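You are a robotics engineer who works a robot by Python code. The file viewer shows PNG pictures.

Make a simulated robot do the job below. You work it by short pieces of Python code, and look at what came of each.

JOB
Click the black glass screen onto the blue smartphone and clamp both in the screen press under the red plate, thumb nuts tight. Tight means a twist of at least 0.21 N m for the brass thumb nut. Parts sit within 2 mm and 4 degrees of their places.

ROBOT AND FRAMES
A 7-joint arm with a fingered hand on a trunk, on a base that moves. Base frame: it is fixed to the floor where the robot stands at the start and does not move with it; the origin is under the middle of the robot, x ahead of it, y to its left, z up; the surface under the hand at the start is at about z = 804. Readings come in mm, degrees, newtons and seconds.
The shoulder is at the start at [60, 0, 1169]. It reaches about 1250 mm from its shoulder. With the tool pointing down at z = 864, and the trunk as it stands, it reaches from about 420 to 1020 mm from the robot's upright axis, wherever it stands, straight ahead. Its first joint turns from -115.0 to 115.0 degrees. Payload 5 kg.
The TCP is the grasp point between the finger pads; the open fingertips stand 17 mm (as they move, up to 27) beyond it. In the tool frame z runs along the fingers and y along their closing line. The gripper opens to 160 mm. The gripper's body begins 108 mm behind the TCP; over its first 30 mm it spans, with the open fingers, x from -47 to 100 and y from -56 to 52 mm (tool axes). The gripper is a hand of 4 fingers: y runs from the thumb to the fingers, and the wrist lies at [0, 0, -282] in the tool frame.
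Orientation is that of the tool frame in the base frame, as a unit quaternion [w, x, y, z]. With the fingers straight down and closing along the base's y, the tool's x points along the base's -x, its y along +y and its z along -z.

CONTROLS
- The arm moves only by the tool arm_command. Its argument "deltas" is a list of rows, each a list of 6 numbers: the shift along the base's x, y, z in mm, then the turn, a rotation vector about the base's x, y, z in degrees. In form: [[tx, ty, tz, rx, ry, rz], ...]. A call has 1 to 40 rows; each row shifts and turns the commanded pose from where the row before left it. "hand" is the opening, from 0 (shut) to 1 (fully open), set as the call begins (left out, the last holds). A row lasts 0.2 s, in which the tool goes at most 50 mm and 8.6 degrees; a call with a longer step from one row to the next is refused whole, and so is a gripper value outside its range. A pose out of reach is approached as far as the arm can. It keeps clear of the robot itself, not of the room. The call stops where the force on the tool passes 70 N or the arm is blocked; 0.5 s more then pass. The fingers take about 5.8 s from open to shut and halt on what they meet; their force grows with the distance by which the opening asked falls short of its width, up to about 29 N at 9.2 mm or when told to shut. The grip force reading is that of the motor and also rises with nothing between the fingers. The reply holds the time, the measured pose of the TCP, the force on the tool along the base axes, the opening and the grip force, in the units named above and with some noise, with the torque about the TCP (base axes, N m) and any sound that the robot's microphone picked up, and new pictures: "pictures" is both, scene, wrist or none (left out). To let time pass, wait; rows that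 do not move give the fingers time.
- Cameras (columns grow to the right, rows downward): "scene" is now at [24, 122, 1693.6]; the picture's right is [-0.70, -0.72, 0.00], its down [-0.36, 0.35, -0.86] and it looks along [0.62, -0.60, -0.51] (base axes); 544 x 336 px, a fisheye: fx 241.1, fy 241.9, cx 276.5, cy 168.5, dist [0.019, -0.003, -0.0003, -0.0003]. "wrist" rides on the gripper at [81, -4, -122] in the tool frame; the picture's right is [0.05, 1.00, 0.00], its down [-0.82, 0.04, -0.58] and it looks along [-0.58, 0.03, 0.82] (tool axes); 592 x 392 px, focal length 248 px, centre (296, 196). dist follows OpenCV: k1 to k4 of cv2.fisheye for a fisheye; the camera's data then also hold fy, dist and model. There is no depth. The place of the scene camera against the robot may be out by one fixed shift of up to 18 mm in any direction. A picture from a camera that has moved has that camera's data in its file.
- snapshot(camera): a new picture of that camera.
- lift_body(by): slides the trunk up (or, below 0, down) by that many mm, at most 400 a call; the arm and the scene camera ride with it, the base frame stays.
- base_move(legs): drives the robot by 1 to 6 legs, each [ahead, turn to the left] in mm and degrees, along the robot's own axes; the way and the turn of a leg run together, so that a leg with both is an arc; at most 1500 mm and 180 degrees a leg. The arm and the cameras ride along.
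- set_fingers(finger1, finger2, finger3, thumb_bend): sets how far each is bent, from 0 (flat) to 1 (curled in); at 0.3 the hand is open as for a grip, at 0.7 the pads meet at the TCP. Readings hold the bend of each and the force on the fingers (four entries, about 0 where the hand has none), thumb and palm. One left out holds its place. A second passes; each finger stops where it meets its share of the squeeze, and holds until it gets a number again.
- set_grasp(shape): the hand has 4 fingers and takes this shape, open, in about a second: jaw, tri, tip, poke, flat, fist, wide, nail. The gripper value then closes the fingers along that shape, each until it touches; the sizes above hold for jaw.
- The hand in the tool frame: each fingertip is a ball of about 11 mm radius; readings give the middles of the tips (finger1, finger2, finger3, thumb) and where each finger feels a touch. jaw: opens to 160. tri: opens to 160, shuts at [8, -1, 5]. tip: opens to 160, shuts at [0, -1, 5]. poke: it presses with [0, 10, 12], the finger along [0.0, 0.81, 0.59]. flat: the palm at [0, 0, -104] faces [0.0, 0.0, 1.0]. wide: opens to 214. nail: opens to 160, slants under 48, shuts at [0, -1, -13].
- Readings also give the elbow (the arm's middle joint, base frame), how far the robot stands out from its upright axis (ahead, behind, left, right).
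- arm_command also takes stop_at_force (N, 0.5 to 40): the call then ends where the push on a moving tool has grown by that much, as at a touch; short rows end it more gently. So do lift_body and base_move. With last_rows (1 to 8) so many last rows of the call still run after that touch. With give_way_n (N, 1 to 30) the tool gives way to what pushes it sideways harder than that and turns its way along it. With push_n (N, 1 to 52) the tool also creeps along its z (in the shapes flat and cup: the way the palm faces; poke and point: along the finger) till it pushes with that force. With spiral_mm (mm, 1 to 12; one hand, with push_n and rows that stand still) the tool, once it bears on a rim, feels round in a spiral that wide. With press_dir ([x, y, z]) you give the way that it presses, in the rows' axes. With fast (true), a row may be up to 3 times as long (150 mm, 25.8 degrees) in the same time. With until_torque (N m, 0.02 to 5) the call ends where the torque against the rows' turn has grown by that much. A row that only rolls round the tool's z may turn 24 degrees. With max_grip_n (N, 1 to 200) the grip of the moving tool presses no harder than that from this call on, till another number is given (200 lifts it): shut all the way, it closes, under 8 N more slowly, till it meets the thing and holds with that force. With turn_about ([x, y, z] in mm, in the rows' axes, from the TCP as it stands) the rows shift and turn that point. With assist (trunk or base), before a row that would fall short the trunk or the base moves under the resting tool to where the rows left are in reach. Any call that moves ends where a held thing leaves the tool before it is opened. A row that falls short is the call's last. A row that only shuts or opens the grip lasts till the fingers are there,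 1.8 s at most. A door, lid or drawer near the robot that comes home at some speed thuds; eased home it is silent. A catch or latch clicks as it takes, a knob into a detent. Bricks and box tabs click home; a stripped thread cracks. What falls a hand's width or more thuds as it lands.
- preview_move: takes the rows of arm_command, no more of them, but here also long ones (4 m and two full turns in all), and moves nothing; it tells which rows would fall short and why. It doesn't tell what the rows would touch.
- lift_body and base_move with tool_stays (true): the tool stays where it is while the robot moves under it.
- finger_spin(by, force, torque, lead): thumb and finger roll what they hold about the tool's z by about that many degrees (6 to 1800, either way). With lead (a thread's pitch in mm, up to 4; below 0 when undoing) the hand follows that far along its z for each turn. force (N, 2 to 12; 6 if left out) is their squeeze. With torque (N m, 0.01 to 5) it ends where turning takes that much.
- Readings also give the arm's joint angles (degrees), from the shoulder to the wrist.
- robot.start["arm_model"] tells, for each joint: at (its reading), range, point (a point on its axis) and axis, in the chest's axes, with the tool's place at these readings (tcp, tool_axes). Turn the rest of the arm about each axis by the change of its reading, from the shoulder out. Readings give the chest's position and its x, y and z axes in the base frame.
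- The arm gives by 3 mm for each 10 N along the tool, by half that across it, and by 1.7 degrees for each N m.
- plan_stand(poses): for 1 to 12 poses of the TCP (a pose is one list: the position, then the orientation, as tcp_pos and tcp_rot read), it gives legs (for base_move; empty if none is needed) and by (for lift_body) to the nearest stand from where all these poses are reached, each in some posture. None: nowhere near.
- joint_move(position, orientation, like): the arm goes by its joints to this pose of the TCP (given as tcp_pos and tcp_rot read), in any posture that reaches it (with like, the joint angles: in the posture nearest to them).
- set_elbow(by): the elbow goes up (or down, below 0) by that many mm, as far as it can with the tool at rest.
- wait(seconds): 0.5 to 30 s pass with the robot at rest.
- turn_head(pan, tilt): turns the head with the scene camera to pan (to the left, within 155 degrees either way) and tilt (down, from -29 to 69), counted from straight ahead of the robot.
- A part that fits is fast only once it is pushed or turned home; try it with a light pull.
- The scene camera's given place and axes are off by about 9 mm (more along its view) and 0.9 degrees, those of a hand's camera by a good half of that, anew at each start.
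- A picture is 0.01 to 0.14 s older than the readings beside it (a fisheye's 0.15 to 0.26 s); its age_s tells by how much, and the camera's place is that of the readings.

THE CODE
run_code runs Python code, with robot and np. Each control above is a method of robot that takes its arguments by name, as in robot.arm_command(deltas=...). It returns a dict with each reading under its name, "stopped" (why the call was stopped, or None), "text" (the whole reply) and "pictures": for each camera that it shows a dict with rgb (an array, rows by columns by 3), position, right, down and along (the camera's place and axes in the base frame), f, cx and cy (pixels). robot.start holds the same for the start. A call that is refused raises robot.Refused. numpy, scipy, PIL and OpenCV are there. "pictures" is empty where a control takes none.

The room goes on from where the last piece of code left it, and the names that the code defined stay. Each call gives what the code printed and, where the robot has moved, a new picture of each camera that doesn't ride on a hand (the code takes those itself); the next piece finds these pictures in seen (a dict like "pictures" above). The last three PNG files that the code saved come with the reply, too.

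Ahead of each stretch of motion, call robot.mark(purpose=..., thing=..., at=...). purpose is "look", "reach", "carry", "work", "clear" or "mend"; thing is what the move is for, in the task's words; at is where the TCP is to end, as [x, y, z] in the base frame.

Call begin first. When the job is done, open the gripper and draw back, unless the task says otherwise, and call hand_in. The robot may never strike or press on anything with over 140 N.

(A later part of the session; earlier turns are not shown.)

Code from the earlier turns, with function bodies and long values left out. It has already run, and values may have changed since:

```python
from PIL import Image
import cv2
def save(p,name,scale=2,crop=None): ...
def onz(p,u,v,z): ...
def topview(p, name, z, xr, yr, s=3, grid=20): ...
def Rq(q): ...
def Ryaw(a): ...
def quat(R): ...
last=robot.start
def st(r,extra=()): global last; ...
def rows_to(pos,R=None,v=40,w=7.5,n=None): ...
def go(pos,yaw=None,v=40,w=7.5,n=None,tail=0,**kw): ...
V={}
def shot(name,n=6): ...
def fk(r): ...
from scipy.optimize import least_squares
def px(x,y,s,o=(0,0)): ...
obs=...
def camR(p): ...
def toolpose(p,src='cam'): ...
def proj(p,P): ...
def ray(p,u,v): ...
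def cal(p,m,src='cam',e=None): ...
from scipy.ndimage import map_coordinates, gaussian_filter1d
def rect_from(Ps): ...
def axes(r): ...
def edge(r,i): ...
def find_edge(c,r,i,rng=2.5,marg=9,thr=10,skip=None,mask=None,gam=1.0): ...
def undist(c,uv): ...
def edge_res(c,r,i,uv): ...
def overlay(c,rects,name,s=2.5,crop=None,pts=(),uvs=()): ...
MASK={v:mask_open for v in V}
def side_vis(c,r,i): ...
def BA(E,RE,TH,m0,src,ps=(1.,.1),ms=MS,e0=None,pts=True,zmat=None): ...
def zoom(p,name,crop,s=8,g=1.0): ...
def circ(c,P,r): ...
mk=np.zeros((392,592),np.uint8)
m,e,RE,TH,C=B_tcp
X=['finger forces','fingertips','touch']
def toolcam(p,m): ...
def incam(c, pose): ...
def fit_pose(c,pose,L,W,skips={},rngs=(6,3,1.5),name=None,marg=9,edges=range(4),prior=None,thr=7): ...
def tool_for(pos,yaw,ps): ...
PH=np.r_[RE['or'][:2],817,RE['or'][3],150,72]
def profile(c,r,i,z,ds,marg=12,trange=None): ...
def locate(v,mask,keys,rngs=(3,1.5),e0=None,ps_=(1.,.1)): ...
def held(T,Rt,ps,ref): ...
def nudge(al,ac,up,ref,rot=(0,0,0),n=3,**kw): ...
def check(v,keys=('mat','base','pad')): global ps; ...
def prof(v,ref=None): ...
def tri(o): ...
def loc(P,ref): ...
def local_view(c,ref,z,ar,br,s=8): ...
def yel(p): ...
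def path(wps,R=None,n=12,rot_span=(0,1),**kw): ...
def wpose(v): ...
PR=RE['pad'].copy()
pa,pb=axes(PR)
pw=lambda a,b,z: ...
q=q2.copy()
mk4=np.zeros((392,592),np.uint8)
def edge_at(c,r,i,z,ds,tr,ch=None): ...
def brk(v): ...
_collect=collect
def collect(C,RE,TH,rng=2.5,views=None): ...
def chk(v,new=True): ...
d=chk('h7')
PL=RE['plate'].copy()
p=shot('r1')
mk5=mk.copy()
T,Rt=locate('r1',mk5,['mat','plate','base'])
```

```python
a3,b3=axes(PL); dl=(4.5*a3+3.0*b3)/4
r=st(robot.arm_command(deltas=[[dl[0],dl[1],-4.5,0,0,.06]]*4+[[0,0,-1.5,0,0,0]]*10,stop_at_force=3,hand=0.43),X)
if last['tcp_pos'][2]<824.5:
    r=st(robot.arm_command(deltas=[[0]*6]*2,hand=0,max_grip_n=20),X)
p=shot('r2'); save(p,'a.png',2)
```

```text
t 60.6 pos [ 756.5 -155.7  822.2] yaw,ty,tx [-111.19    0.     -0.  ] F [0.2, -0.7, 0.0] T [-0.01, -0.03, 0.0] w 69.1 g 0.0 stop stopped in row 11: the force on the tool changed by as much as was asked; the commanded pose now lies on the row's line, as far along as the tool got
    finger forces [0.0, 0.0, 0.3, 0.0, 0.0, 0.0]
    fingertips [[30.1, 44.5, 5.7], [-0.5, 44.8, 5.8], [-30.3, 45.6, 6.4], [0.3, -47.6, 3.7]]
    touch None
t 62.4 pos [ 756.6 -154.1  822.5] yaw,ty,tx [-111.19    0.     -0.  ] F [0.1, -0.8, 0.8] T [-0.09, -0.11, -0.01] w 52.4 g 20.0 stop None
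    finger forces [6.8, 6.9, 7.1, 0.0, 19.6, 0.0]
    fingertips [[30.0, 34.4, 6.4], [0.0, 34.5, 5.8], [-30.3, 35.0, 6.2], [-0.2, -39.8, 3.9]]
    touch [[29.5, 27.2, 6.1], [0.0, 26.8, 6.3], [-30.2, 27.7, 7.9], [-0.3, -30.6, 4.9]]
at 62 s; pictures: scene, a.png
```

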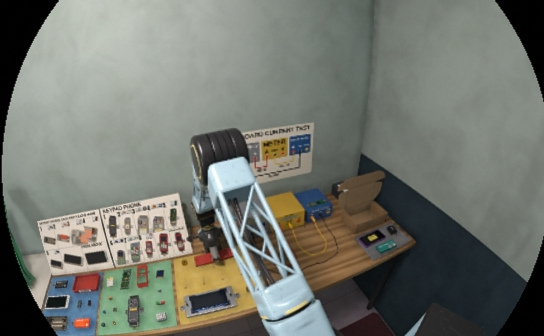

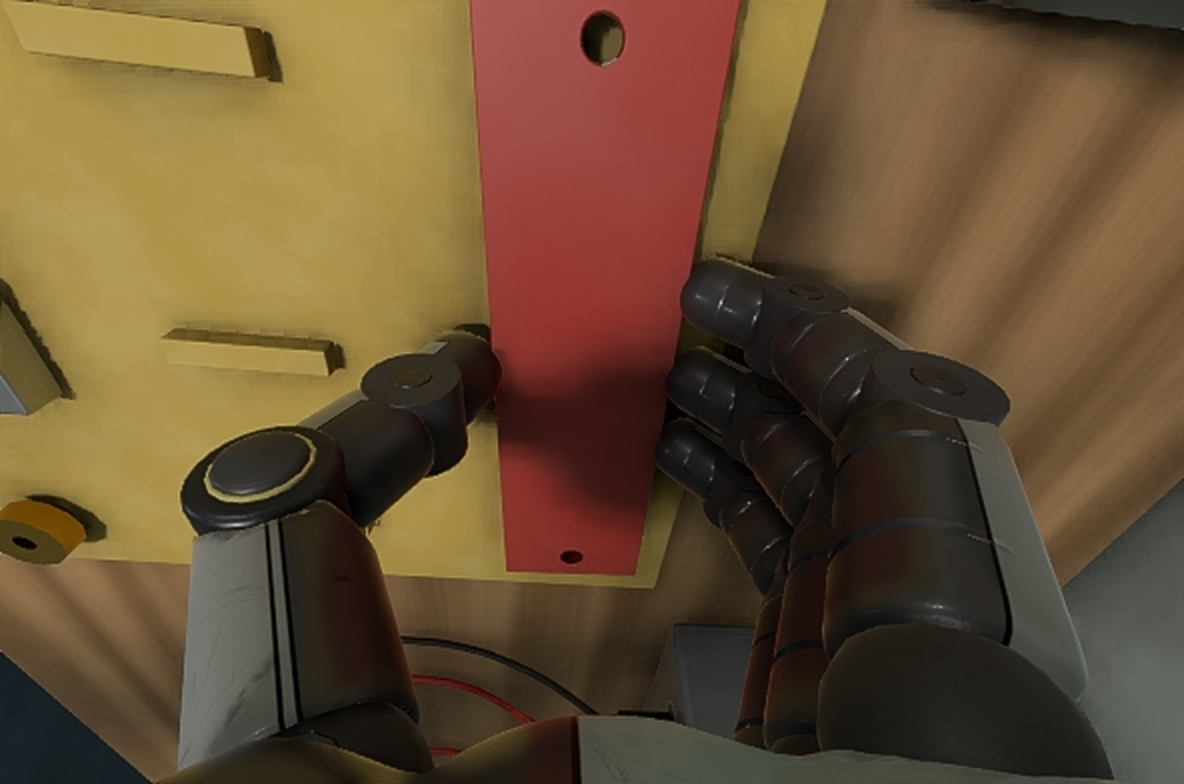

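```python
robot.mark(purpose='carry',thing='red plate',at=[568,8,846])
r=st(robot.arm_command(deltas=[[0,0,1,0,0,0],[0,0,2,0,0,0],[0,0,3,0,0,0]]),X); p=shot('r3')
def fit_circle(c,P,rad,rng=2.,its=3,ang=(0,360),fixr=False,thr=4,ret=False):
    P=np.array(P,float)
    for it in range(its):
        th=np.radians(np.linspace(*ang,72,endpoint=False)); D=np.stack([np.cos(th),np.sin(th),0*th],1); rs=np.arange(max(rad-rng,.5),rad+rng+.01,.1)
        uv=proj(c,P+rs[None,:,None]*D[:,None,:]); ok=np.all((uv[...,0]>0)&(uv[...,0]<591)&(uv[...,1]>0)&(uv[...,1]<391),1)
        pr=np.stack([map_coordinates(c['rgbf'][...,k],[uv[...,1],uv[...,0]],order=3,mode='nearest') for k in range(3)],-1)
        g=np.linalg.norm(gaussian_filter1d(pr,2,axis=1,order=1),axis=2)*10; j=g.argmax(1); ok&=(g.max(1)>thr)&(j>1)&(j<len(rs)-2)
        Q=(P+rs[j][:,None]*D)[ok]
        f=least_squares(lambda x:np.hypot(Q[:,0]-x[0],Q[:,1]-x[1])-(rad if fixr else x[2]),[P[0],P[1],rad],loss='soft_l1',f_scale=.2)
        P[:2]=f.x[:2]; rad=rad if fixr else f.x[2]; rng=max(rng*.7,1.2)
    return P,round(rad,2),round(float(np.std(f.fun)),2),len(Q)
for v in('v0','v1','v2','v3','g3','g4','g8','p2','p4','r1'):
    o=[]
    for sg in(1,-1):
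        P=PL[:3]+sg*91.5*a3; uv=proj(C[v],P)
        if 3<uv[0]<588 and 3<uv[1]<388 and not (v in('g4','g8','p2','p4') and sg==1) and not (v in('v3','g3','p4') and sg==-1):
            f=fit_circle(C[v],P,4.7,2.5); o.append((loc(f[0],PL)[:2],f[1:]))
    print(v,o)
for v in('r2','r3'):
    c=toolcam(V[v],m); print(v,[fit_circle(c,[x,-1.7,4.3],4.7,3) for x in(85,-98)])
    qp=fit_pose(c,[-6,-1.7,4.3,0,0,0],PL[4],PL[5],{0:lambda t:(t>-40)&(t<48),1:lambda t:(t>-25)&(t<35)},rngs=(4,2,1.5),edges=(0,1,3),marg=4,prior=[0,0,0,1,0,0])
zoom(V['h8'],'a.png',(260,0,350,50),10); zoom(V['v5'],'b.png',(0,130,110,200),10); zoom(V['p2'],'c.png',(0,60,110,130),10)
```

```text
t 63.3 pos [ 754.5 -154.5  826.8] yaw,ty,tx [-111.19    0.06    0.09] F [0.0, 0.4, -3.1] T [0.02, -0.03, 0.0] w 51.6 g 20.0 stop None
    finger forces [6.7, 6.6, 6.5, 0.0, 19.7, 0.0]
    fingertips [[30.3, 35.3, 7.2], [0.4, 34.7, 6.3], [-30.1, 34.9, 6.9], [-0.2, -39.8, 3.9]]
    touch [[30.5, 27.2, 7.3], [-0.6, 26.7, 6.5], [-29.9, 26.5, 7.8], [0.0, -31.3, 5.0]]
v0 [(array([92.2,  0.1]), (np.float64(4.53), 0.18, 72)), (array([-91.74,   0.38]), (np.float64(4.44), 0.25, 72))]
v1 [(array([92.25,  0.04]), (np.float64(4.4), 0.23, 72)), (array([-92.16,   0.31]), (np.float64(4.55), 0.21, 72))]
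v2 [(array([92.07, -0.05]), (np.float64(4.64), 0.18, 72)), (array([-91.96,  -0.07]), (np.float64(4.52), 0.28, 72))]
v3 [(array([91.88, -0.15]), (np.float64(4.85), 0.12, 72))]
g3 [(array([91.96, -0.09]), (np.float64(4.83), 0.2, 72))]
g4 [(array([-92.04,   0.07]), (np.float64(4.61), 0.31, 72))]
g8 [(array([-91.88,  -0.33]), (np.float64(4.52), 0.22, 72))]
p2 [(array([-91.63,  -0.37]), (np.float64(4.41), 0.31, 72))]
p4 []
r1 [(array([91.8 ,  0.24]), (np.float64(4.95), 0.06, 43)), (array([-91.85,  -0.1 ]), (np.float64(4.62), 0.16, 72))]
r2 [(array([88.13, -1.65,  4.3 ]), np.float64(4.88), 0.18, 72), (array([-95.76,  -2.71,   4.3 ]), np.float64(4.74), 0.15, 72)]
pose [-3.48 -2.16  4.39 -0.13 -0.26  0.18] rms 0.21 [(0, 126), (1, 148), (3, 50)]
r3 [(array([88.19, -1.77,  4.3 ]), np.float64(4.82), 0.23, 72), (array([-95.42,  -2.81,   4.3 ]), np.float64(4.72), 0.18, 72)]
pose [-6.39 -2.47  4.62 -1.91 -0.27  0.21] rms 0.31 [(0, 129), (1, 146), (3, 49)]
at 63 s; pictures: scene, a.png, b.png, c.png
```

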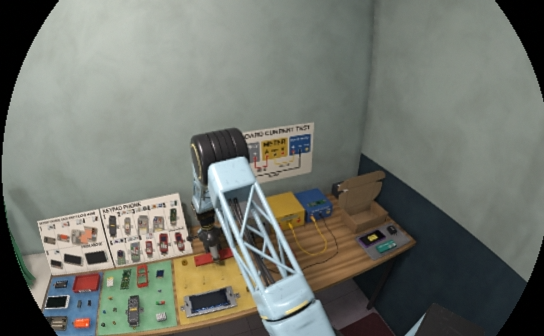

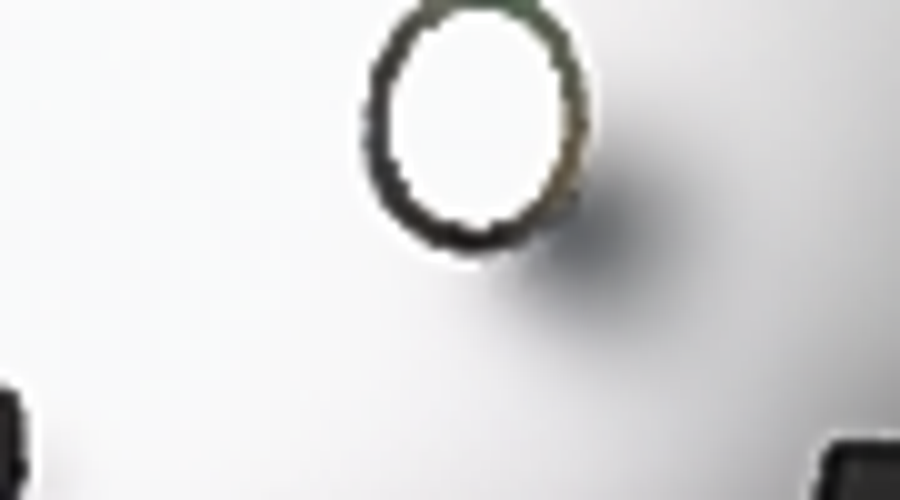

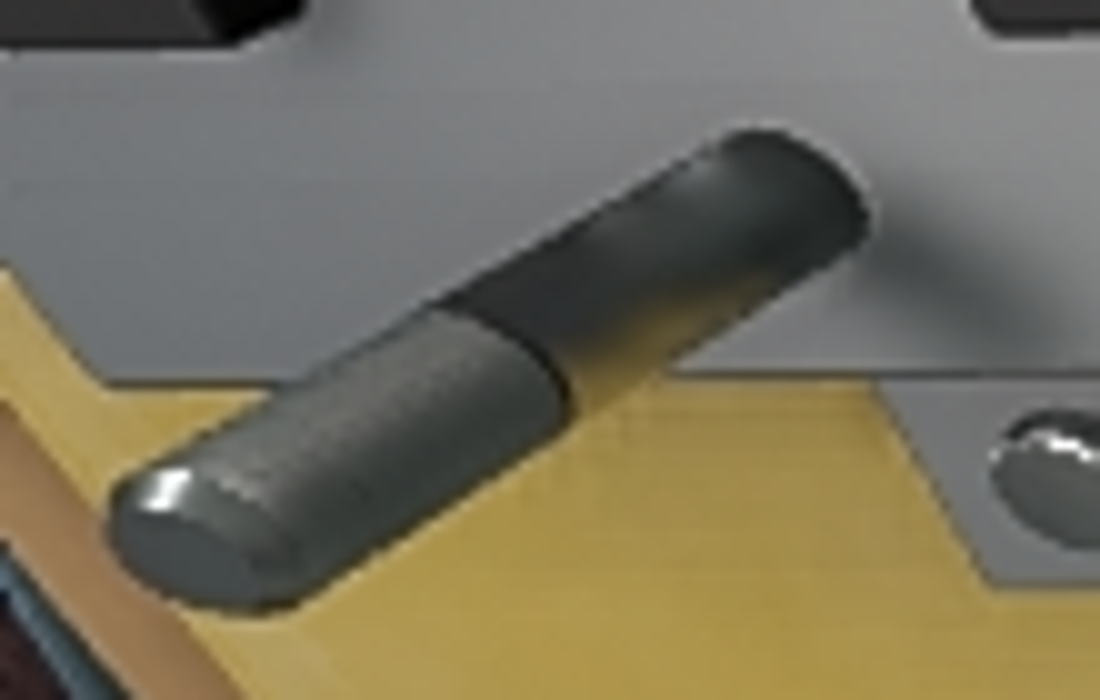

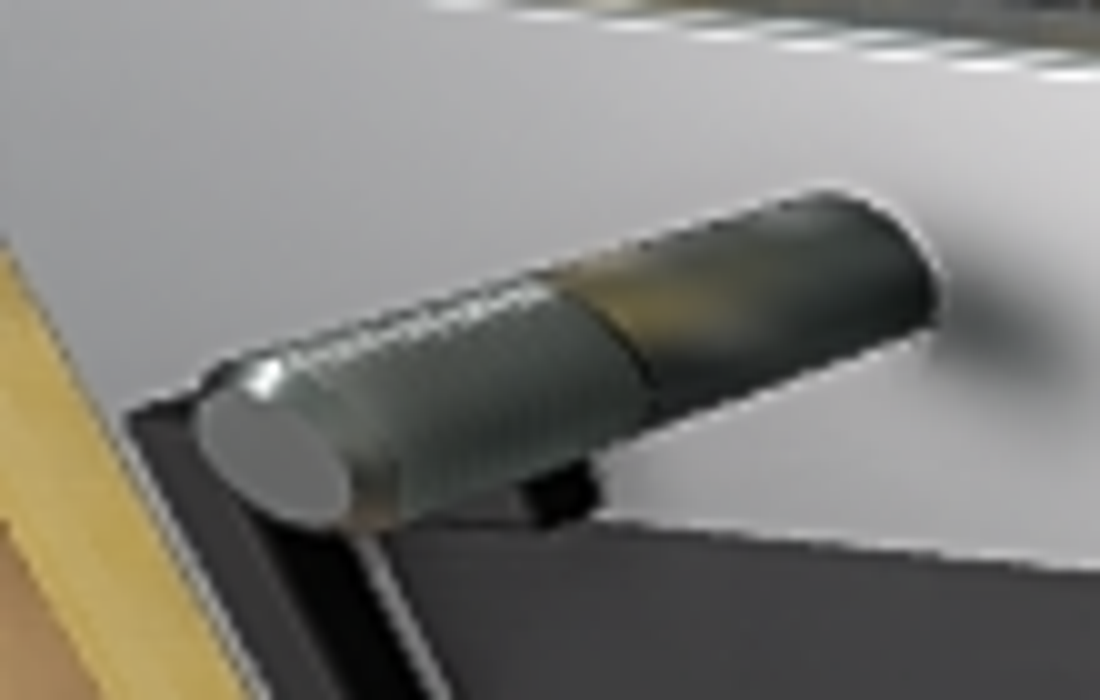

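```python
SA,rs=tri({'p2':(26.8,105.7),'h8':(307.2,11.2),'v2':obs['v2']['sA']}); print(SA,loc(SA,PR),rs)
SB,rs=tri({'v5':(18.0,186.0),'h8':px(576,605,2),'v2':px(353,931,4.5,(170,0)),'v3':px(467,469,2.5)}); print(SB,loc(SB,PR),rs)
print(fit_circle(C['h8'],SA,3,1),fit_circle(C['p2'],SA,3,1))
qp=np.array([-3.7,-2.3,4.5,0,0,.32])
T,Rt=tool_for(pw(0,0,876),PR[3]-180,qp); T=T-[.6,0,0]; print(T)
path([[750,-150,860],[700,-105,893],[600,-22,892],T],Rt,n=16)
p=shot('r4'); mk6=np.zeros((392,592),np.uint8)
cv2.fillPoly(mk6,[np.array([(80,392),(85,230),(140,205),(178,178),(238,158),(230,0),(376,0),(356,125),(435,135),(520,195),(592,195),(592,392),(365,392),(365,275),(325,250),(322,292),(248,292),(243,235),(205,260),(205,392)])],1); mk6[:,430:]=1
def holes(v,z=4.5):
    c=toolcam(V[v],m); A=fit_circle(c,[88.2,-1.7,z],4.85,1.5); B=fit_circle(c,[-95.5,-2.8,z],4.7,2); print(A,B); return A[0],B[0]
def chkp(v):
    T,Rt=locate(v,mk6,['mat','base','br']); A,B=holes(v); print('A',loc(T+Rt.apply(A),PR),'B',loc(T+Rt.apply(B),PR)); overlay(C[v],[RE['base'],RE['mat'],RE['br']],'a.png',2.5,pts=[SA,SB])
chkp('r4'); print([last.get(k) for k in X])
```

```text
[602.1   86.85 857.2 ] [ 91.88  -0.3  857.2 ] [array([-0.4, -0.4]), array([0.1, 0.5]), array([0.1, 0.2])]
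[527.55 -81.59 855.98] [-92.32  -0.96 855.98] [array([ 1. , -1.5]), array([-0.3,  0.9]), array([-0.2,  0.2]), array([-0.1,  0.5])]
(array([602.03,  87.01, 857.2 ]), np.float64(3.19), 0.33, 53) (array([602.29,  86.99, 857.2 ]), np.float64(3.18), 0.32, 72)
[568.47   5.06 880.5 ]
t 66.9 pos [572.6   5.9 882.3] yaw,ty,tx [-113.16    0.22   -0.28] F [-0.5, 0.4, -2.9] T [-0.04, -0.02, 0.01] w 51.6 g 20.0 stop None
locate r4 [-0.12 -0.05 -0.95 -0.03 -0.01 -0.  ] cost 14.7 [('mat', 1, 144), ('mat', 3, 48), ('base', 1, 108), ('br', 1, 30)]
(array([88.28, -1.92,  4.5 ]), np.float64(4.8), 0.22, 72) (array([-95.7 ,  -2.78,   4.5 ]), np.float64(4.74), 0.14, 72)
A [ 94.03   2.38 876.28] B [-89.95   3.16 877.49]
[[6.8, 6.7, 6.5, 0.0, 19.6, 0.0], [[30.3, 35.3, 7.2], [0.4, 34.7, 6.3], [-30.1, 34.9, 6.9], [-0.2, -39.8, 3.9]], [[30.1, 27.6, 7.0], [-0.7, 28.0, 6.2], [-30.5, 26.5, 7.6], [-0.1, -31.0, 4.7]]]
at 67 s; pictures: scene, a.png
```

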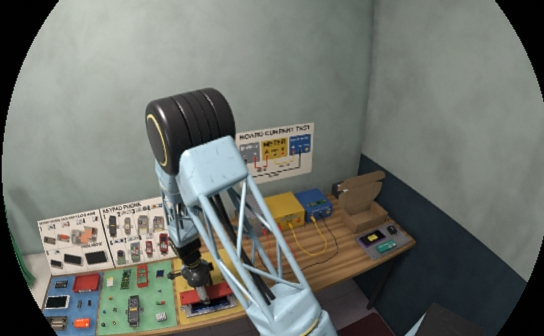

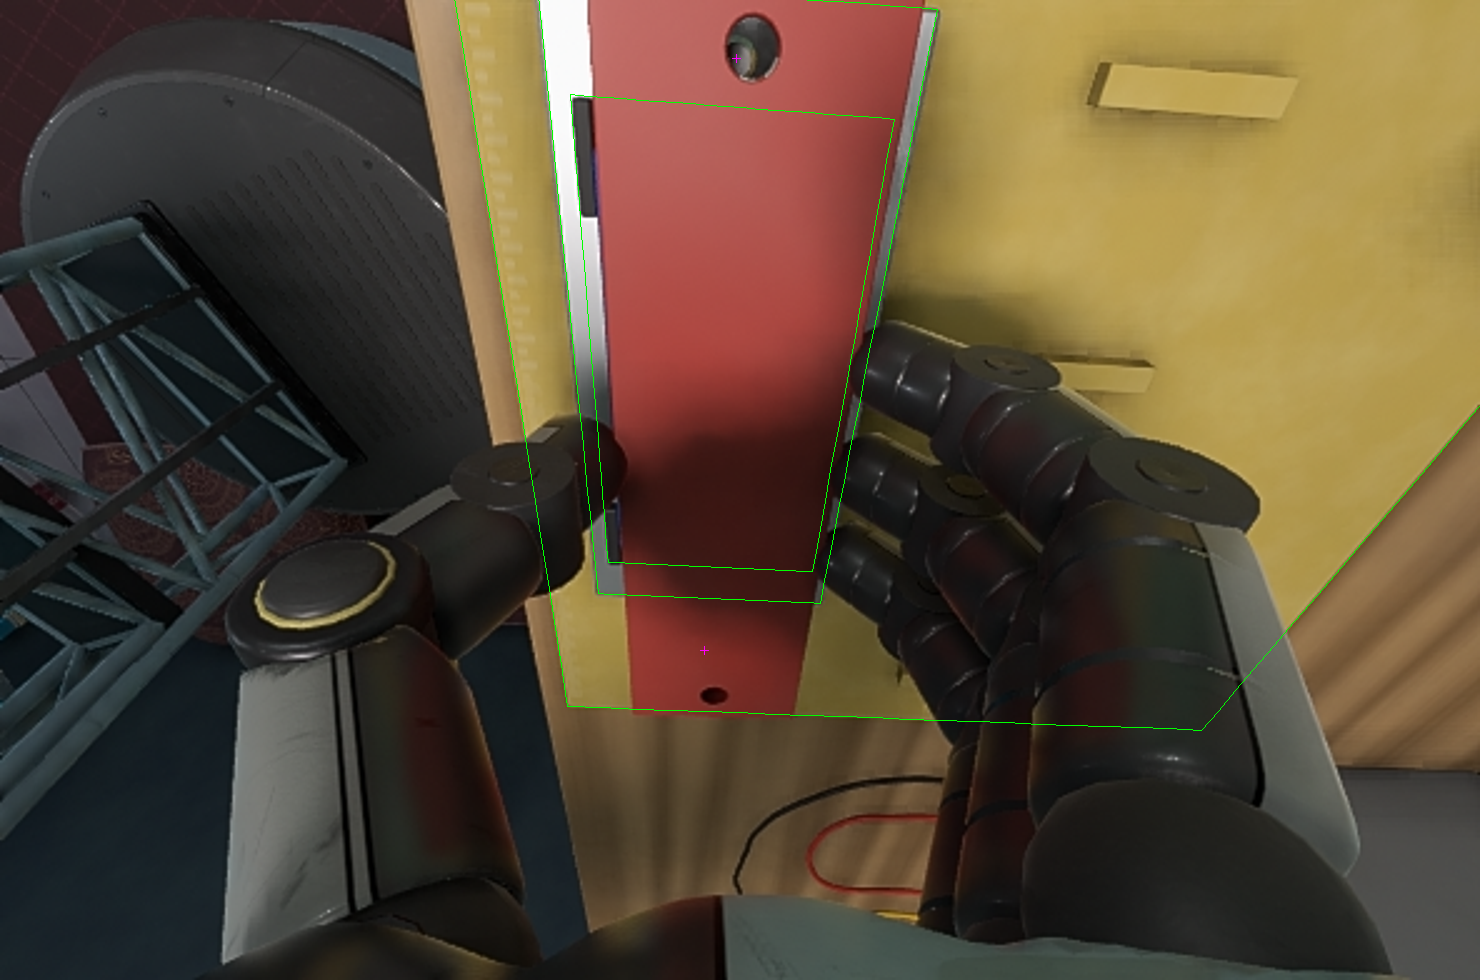

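```python
r=nudge(-1.7,-2.4,-6,PR,(0,.2,-.2),n=4,stop_at_force=3); shot('r5'); chkp('r5')
```

```text
t 68.2 pos [567.7   5.7 878.1] yaw,ty,tx [-113.67    0.06    0.1 ] F [-0.2, 0.8, -2.1] T [-0.02, 0.02, -0.02] w 51.6 g 20.1 stop None
    finger forces [6.7, 6.8, 6.5, 0.1, 19.7, 0.0]
    fingertips [[30.3, 35.3, 7.2], [0.4, 34.7, 6.3], [-30.1, 34.9, 6.9], [-0.2, -39.8, 3.9]]
    touch [[29.7, 26.5, 7.2], [-0.4, 27.0, 6.6], [-29.7, 26.6, 6.4], [-0.2, -30.5, 5.1]]
locate r5 [-0.42 -0.33 -2.59 -0.05 -0.    0.04] cost 25.5 [('mat', 1, 146), ('mat', 3, 44), ('base', 0, 82), ('base', 1, 111)]
(array([87.99, -2.65,  4.5 ]), np.float64(4.25), 0.35, 72) (array([-95.71,  -2.8 ,   4.5 ]), np.float64(4.73), 0.14, 72)
A [ 91.27  -2.2  871.03] B [-92.43  -2.22 870.98]
at 68 s; pictures: scene, a.png
```

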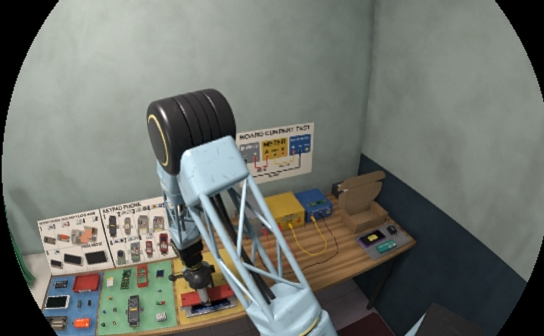

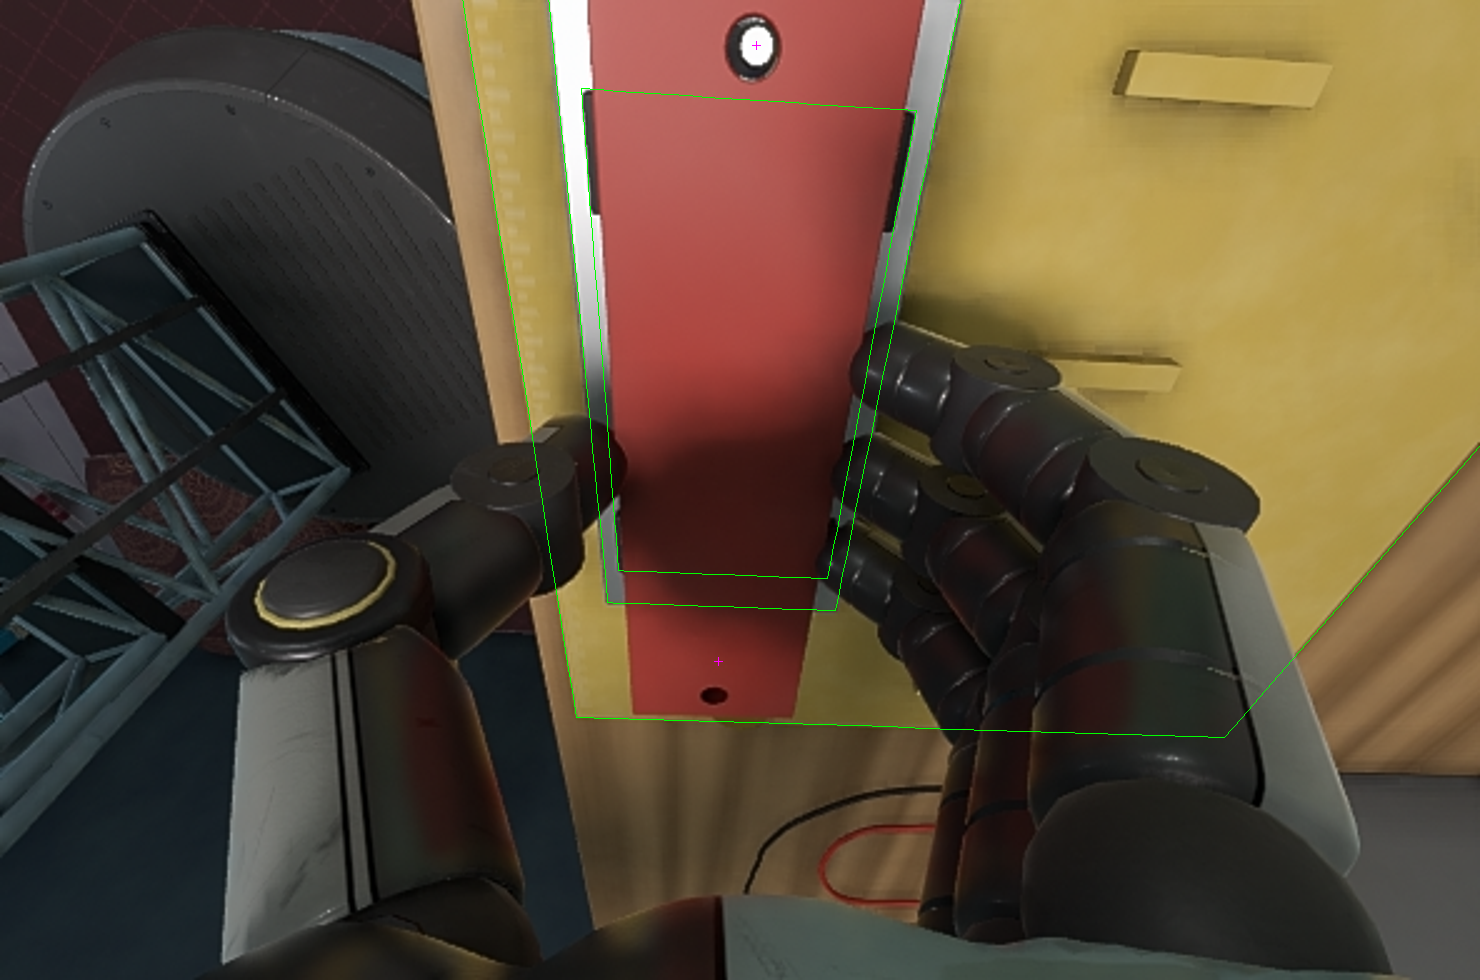

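```python
def holes(v,z=4.5):
    p=dict(V[v]); f=p['rgbf']; y=np.clip(f[...,0]-(f[...,1]+f[...,2])/2,0,None); p['rgbf']=np.stack([y,0*y,0*y],-1)
    c=toolcam(p,m); A=fit_circle(c,[88.2,-1.8,z],4.85,1.5); B=fit_circle(c,[-95.5,-2.8,z],4.7,2); print(A,B); return A[0],B[0]
d0=(.25*pa+1.0*pb)/2
r=st(robot.arm_command(deltas=[[d0[0],d0[1],-.8,0,0,.08]]*2+[[0,0,-1.5,0,0,0]]*5,stop_at_force=2.5),X); shot('r6'); chkp('r6')
```

```text
t 69.9 pos [567.7   4.8 866.7] yaw,ty,tx [-113.67    0.06    0.1 ] F [-0.2, -0.4, -3.9] T [0.02, 0.01, 0.04] w 51.5 g 20.0 stop None
    finger forces [6.8, 6.7, 6.5, 0.0, 19.9, 0.0]
    fingertips [[30.3, 35.3, 7.2], [0.4, 34.7, 6.3], [-30.1, 34.9, 6.9], [-0.2, -39.8, 3.9]]
    touch [[30.7, 27.5, 6.7], [-0.1, 26.5, 6.6], [-30.1, 26.9, 7.0], [0.0, -31.4, 4.9]]
locate r6 [ 0.54 -0.32 -0.23 -0.01 -0.04  0.05] cost 22.2 [('mat', 1, 151), ('mat', 3, 87), ('base', 0, 83), ('base', 1, 117), ('br', 1, 30)]
(array([87.95, -1.76,  4.5 ]), np.float64(4.67), 0.04, 72) (array([-95.69,  -2.58,   4.5 ]), np.float64(4.36), 0.16, 72)
A [ 90.8   -0.09 862.07] B [-92.84  -0.75 861.86]
at 70 s; pictures: scene, a.png
```

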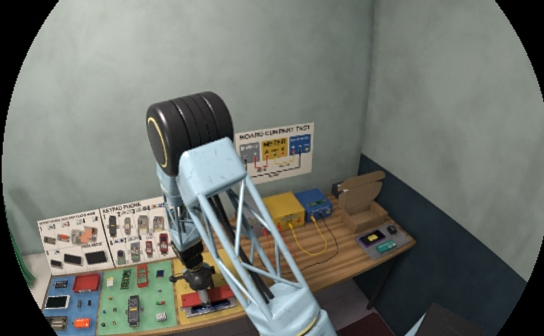

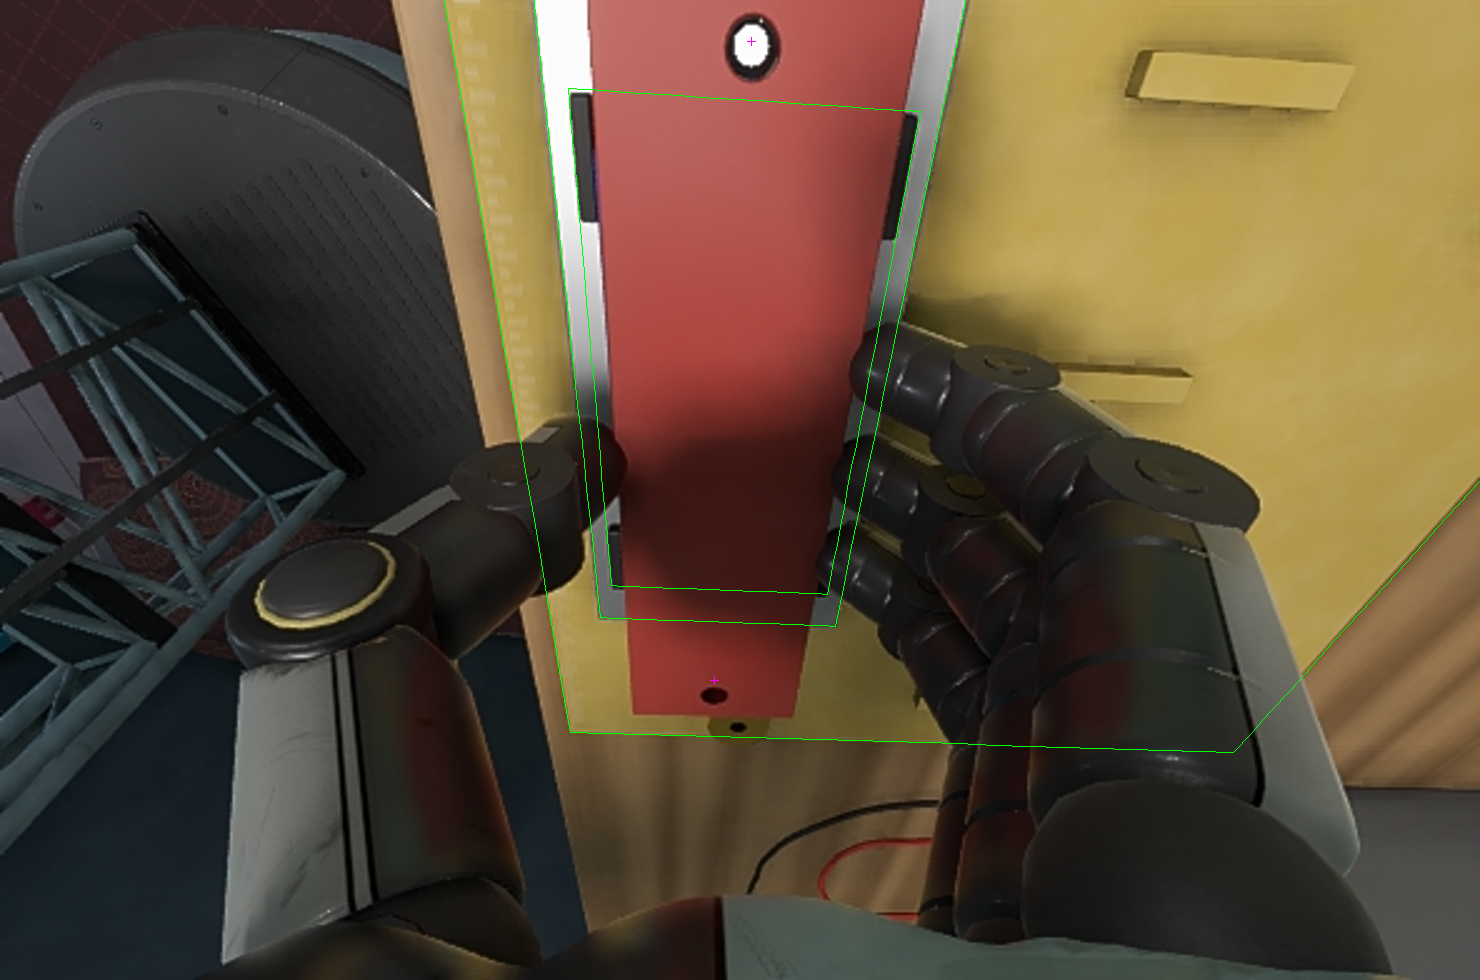

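```python
r=st(robot.arm_command(deltas=[[0,0,-3,0,0,0]]*5+[[0,0,-1.5,0,0,0]]*8,stop_at_force=5),X); shot('r7'); chkp('r7')
```

```text
t 71.6 pos [568.    3.4 854.9] yaw,ty,tx [-113.57    0.13    0.19] F [-0.5, 0.4, -2.3] T [0.02, 0.01, 0.0] w 51.5 g 19.4 stop stopped in row 6: the force on the tool changed by as much as was asked; the commanded pose now lies on the row's line, as far along as the tool got
    finger forces [6.7, 6.7, 6.5, 0.0, 20.0, 0.1]
    fingertips [[30.3, 35.3, 7.2], [0.4, 34.7, 6.3], [-30.1, 34.9, 6.9], [0.3, -41.4, 4.7]]
    touch [[30.9, 27.6, 7.6], [-0.1, 26.8, 5.9], [-30.1, 26.9, 7.8], [-0.1, -30.9, 5.3]]
locate r7 [ 1.65  1.66 -0.33 -0.21 -0.02  0.03] cost 43.6 [('mat', 1, 156), ('mat', 3, 87), ('base', 0, 87), ('base', 1, 125), ('base', 3, 9), ('br', 0, 19), ('br', 1, 30)]
(array([88.09, -1.94,  4.5 ]), np.float64(4.79), 0.34, 72) (array([-95.83,  -2.73,   4.5 ]), np.float64(4.75), 0.4, 60)
A [ 92.02   0.67 849.99] B [-91.9    0.29 850.17]
at 72 s; pictures: scene, a.png
```

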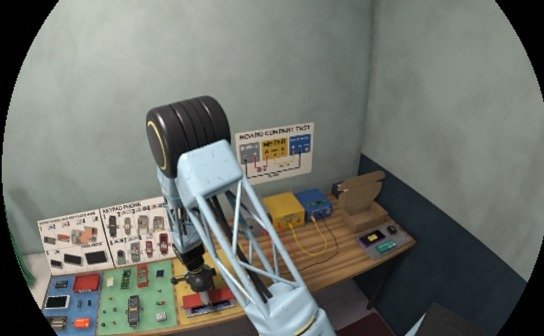

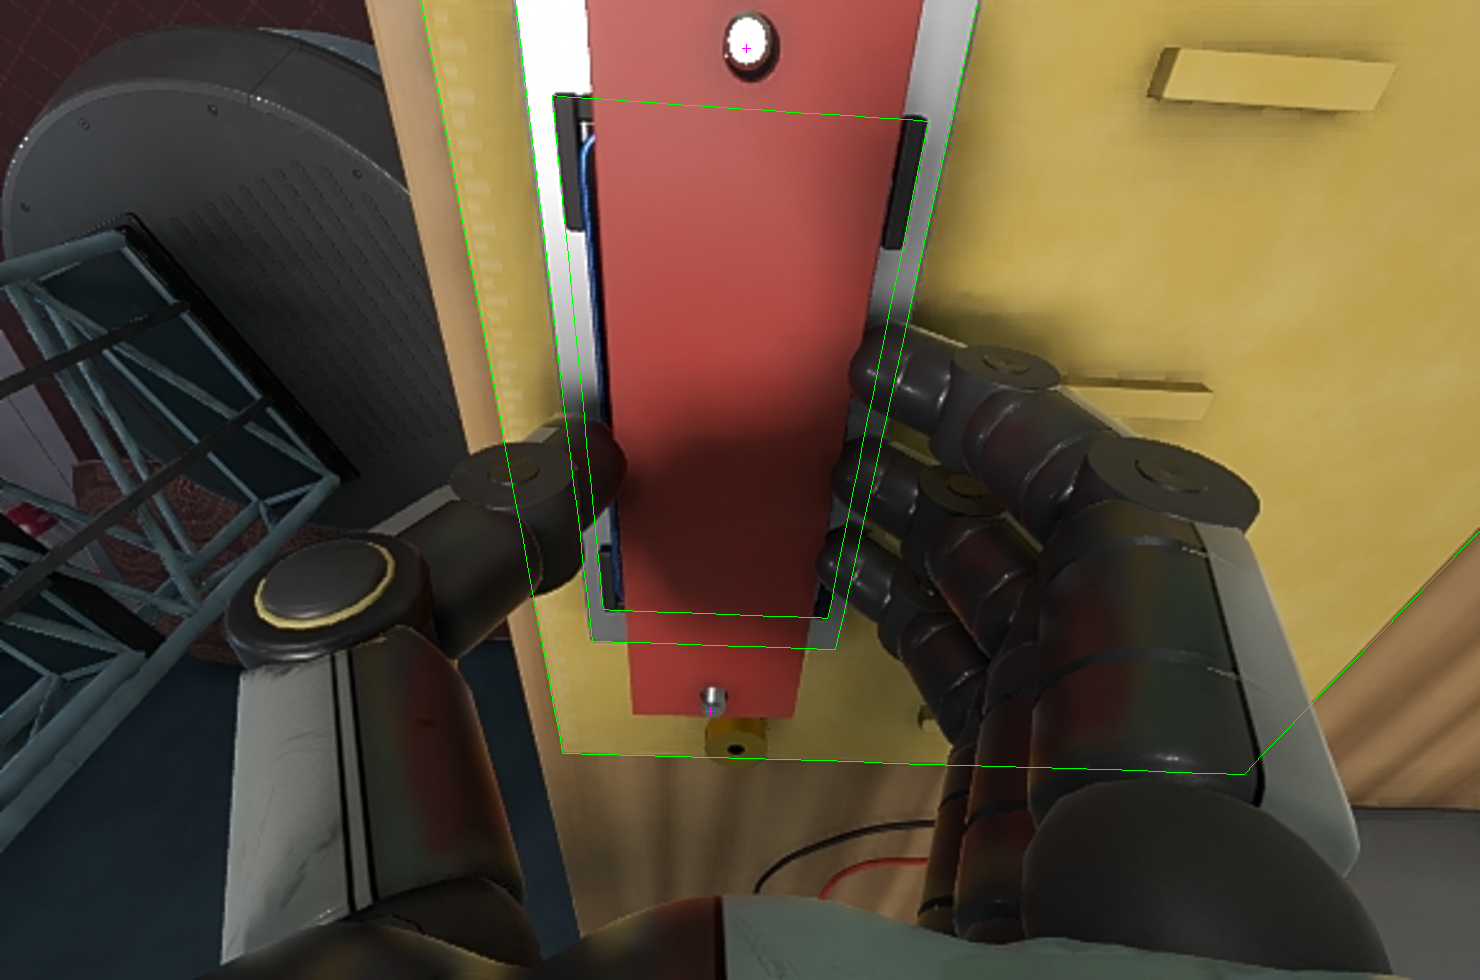

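```python
c=toolcam(V['r7'],m); sA=fit_circle(c,[88.8,-2.5,-2.5],3.2,1); print(sA)
d0=(.6*pa-.6*pb)
r=st(robot.arm_command(deltas=[[d0[0],d0[1],0,0,0,0]]+[[0,0,-1.2,0,0,0]]*11,stop_at_force=5),X); shot('r8'); chkp('r8')
zoom(V['r8'],'b.png',(270,0,330,45),14)
```

```text
(array([88.95, -2.92, -2.5 ]), np.float64(3.11), 0.09, 72)
t 74.5 pos [569.3   5.  845.8] yaw,ty,tx [-113.57    0.13    0.19] F [1.2, -1.0, -0.7] T [0.0, 0.02, 0.04] w 52.1 g 20.0 stop stopped in row 12: the force on the tool changed by as much as was asked; the commanded pose now lies on the row's line, as far along as the tool got
    finger forces [6.8, 6.9, 7.0, 0.0, 19.8, 0.0]
    fingertips [[29.9, 34.2, 6.7], [0.2, 34.2, 5.5], [-30.3, 35.3, 5.6], [0.3, -41.4, 4.7]]
    touch [[30.0, 25.9, 7.0], [-0.5, 25.9, 6.7], [-29.8, 25.6, 6.2], [0.9, -32.3, 4.9]]
locate r8 [-0.32  0.84  0.04 -0.14 -0.01  0.07] cost 57.3 [('mat', 1, 161), ('mat', 3, 86), ('base', 0, 97), ('base', 1, 133), ('base', 3, 11), ('br', 0, 30), ('br', 1, 30), ('br', 1, 8), ('br', 2, 7)]
(array([88.12, -2.67,  4.5 ]), np.float64(4.68), 0.35, 72) (array([-96.22,  -2.82,   4.5 ]), np.float64(4.88), 0.39, 60)
A [ 92.5   -1.05 841.35] B [-91.84  -0.67 841.34]
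at 74 s; pictures: scene, a.png, b.png
```

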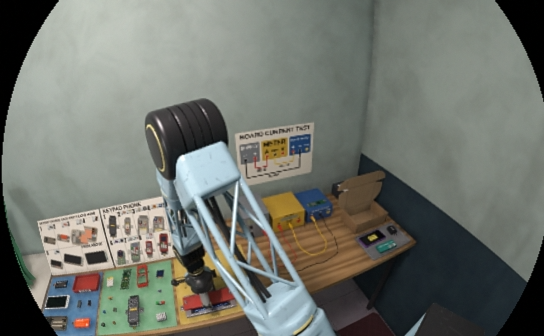

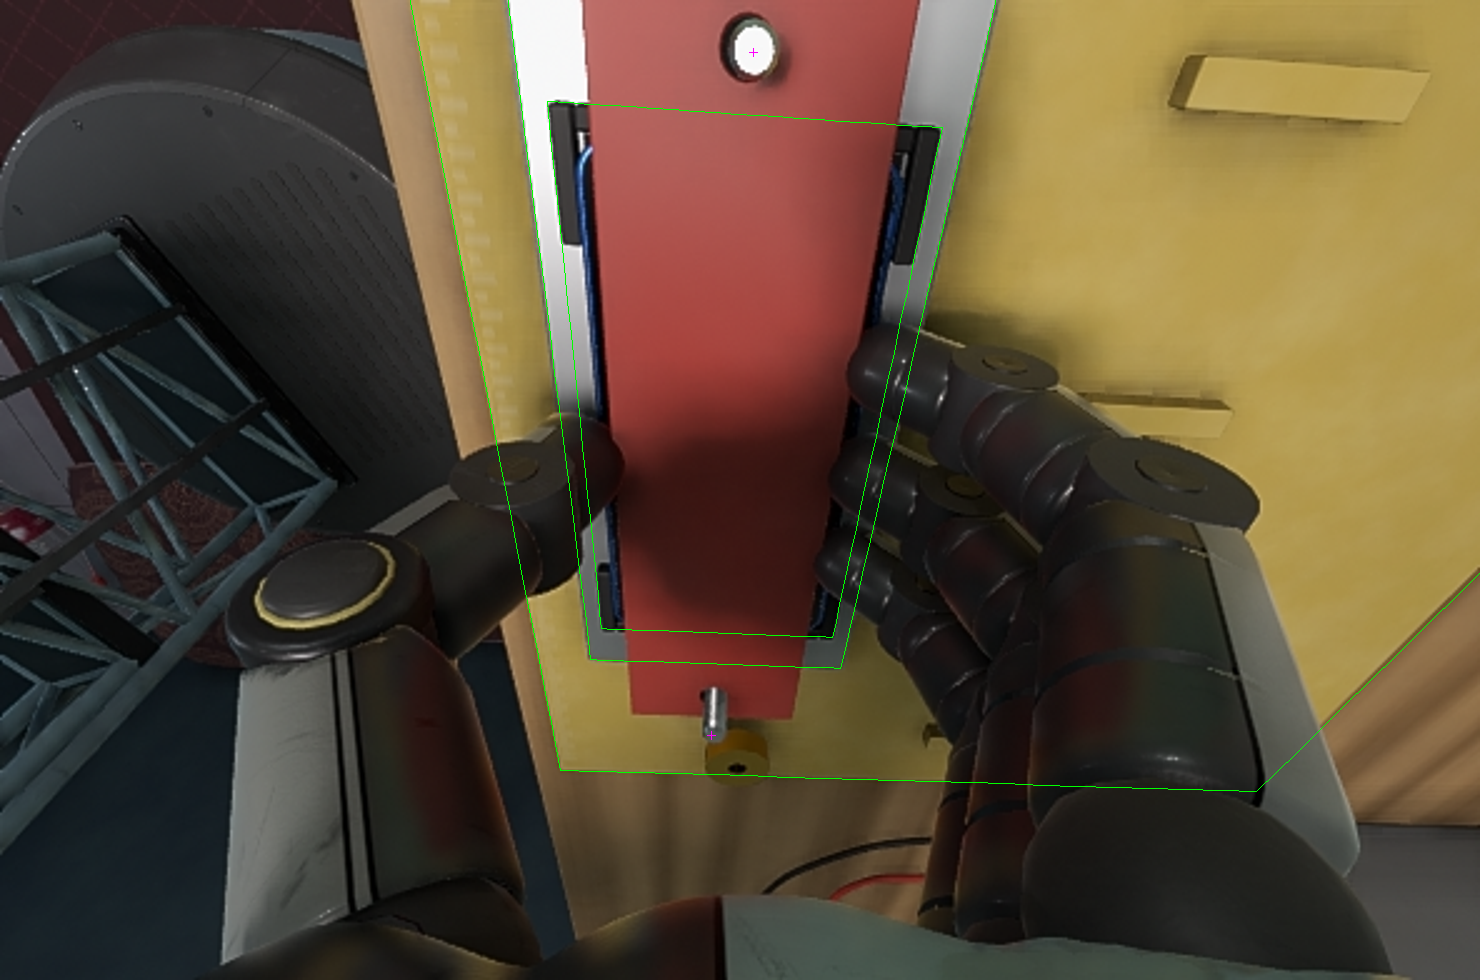

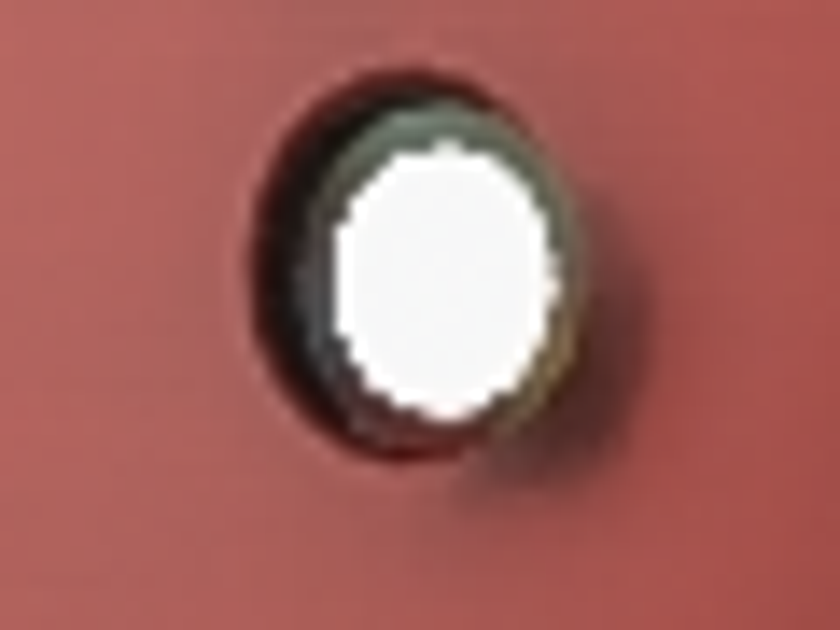

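```python
robot.mark(purpose='clear',thing='red plate',at=[560,-15,895])
r=st(robot.arm_command(deltas=[[0]*6],hand=0.43),X)
path([[569,5,865],[558,-22,897]],None,n=5)
p=shot('r9'); save(p,'a.png',2)
N1,rs=tri({'v2':obs['v2']['n1'],'v0':obs['v0']['n1'],'v1':obs['v1']['n1'],'p4':px(1216,348,2.5),'g4':px(1176,390,2.5)}); print(N1,rs)
N2,rs=tri({'v2':obs['v2']['n2'],'v3':obs['v3']['n2'],'v1':obs['v1']['n2'],'h8':px(594,628,2),'r1':px(107,612,2.5)}); print(N2,rs)
for v in('p4','g4','g8','h2','v2'): print(v,fit_circle(C[v],N1,4,1.5),fit_circle(C[v],N1,14.8,2))
for v in('v3','h8','r1'): print(v,fit_circle(C[v],N2,4,1.5),fit_circle(C[v],N2,14.8,2))
zoom(V['g3'],'b.png',(470,0,580,60),11,.7)
```

```text
t 75.8 pos [569.4   5.1 845.8] yaw,ty,tx [-113.67    0.03    0.25] F [-0.1, -1.1, 0.5] T [-0.01, 0.01, -0.02] w 69.4 g 0.2 stop None
    finger forces [0.0, 0.0, 0.0, 0.1, 0.0, 0.1]
    fingertips [[30.1, 44.4, 5.8], [-0.7, 45.3, 5.7], [-29.6, 44.4, 7.5], [-0.1, -47.9, 3.8]]
    touch None
t 77.2 pos [556.8 -21.4 898.2] yaw,ty,tx [-113.67    0.03    0.25] F [-0.2, 0.2, -0.8] T [0.0, 0.03, 0.04] w 68.5 g 0.1 stop None
[817.85 -20.51 818.22] [array([0.4, 0.1]), array([0.2, 0.2]), array([0.2, 0.2]), array([-0.4,  0.4]), array([ 0. , -0.3])]
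[ 505.73 -162.38  818.51] [array([-0. ,  0.1]), array([-0.1, -0. ]), array([0. , 0.1]), array([ 0.1, -0.1]), array([-0.1,  0.1])]
p4 (array([818.23, -20.93, 818.22]), np.float64(4.21), 0.09, 72) (array([818.21, -20.94, 818.22]), np.float64(14.71), 0.23, 72)
g4 (array([817.85, -20.85, 818.22]), np.float64(4.22), 0.08, 72) (array([817.74, -20.82, 818.22]), np.float64(14.77), 0.32, 72)
g8 (array([817.8 , -20.93, 818.22]), np.float64(4.24), 0.1, 72) (array([818.11, -20.67, 818.22]), np.float64(14.52), 0.43, 72)
h2 (array([818.05, -20.8 , 818.22]), np.float64(4.19), 0.06, 72) (array([817.95, -20.81, 818.22]), np.float64(14.74), 0.23, 72)
v2 (array([817.75, -20.72, 818.22]), np.float64(4.12), 0.26, 72) (array([817.64, -20.58, 818.22]), np.float64(14.73), 0.31, 71)
v3 (array([ 505.9 , -162.72,  818.51]), np.float64(3.96), 0.18, 72) (array([ 505.94, -162.54,  818.51]), np.float64(14.7), 0.33, 72)
h8 (array([ 505.96, -162.65,  818.51]), np.float64(4.01), 0.15, 72) (array([ 506.06, -162.93,  818.51]), np.float64(14.88), 0.48, 68)
r1 (array([ 505.89, -162.59,  818.51]), np.float64(4.05), 0.12, 72) (array([ 505.95, -162.65,  818.51]), np.float64(14.62), 0.3, 72)
at 77 s; pictures: scene, a.png, b.png
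```

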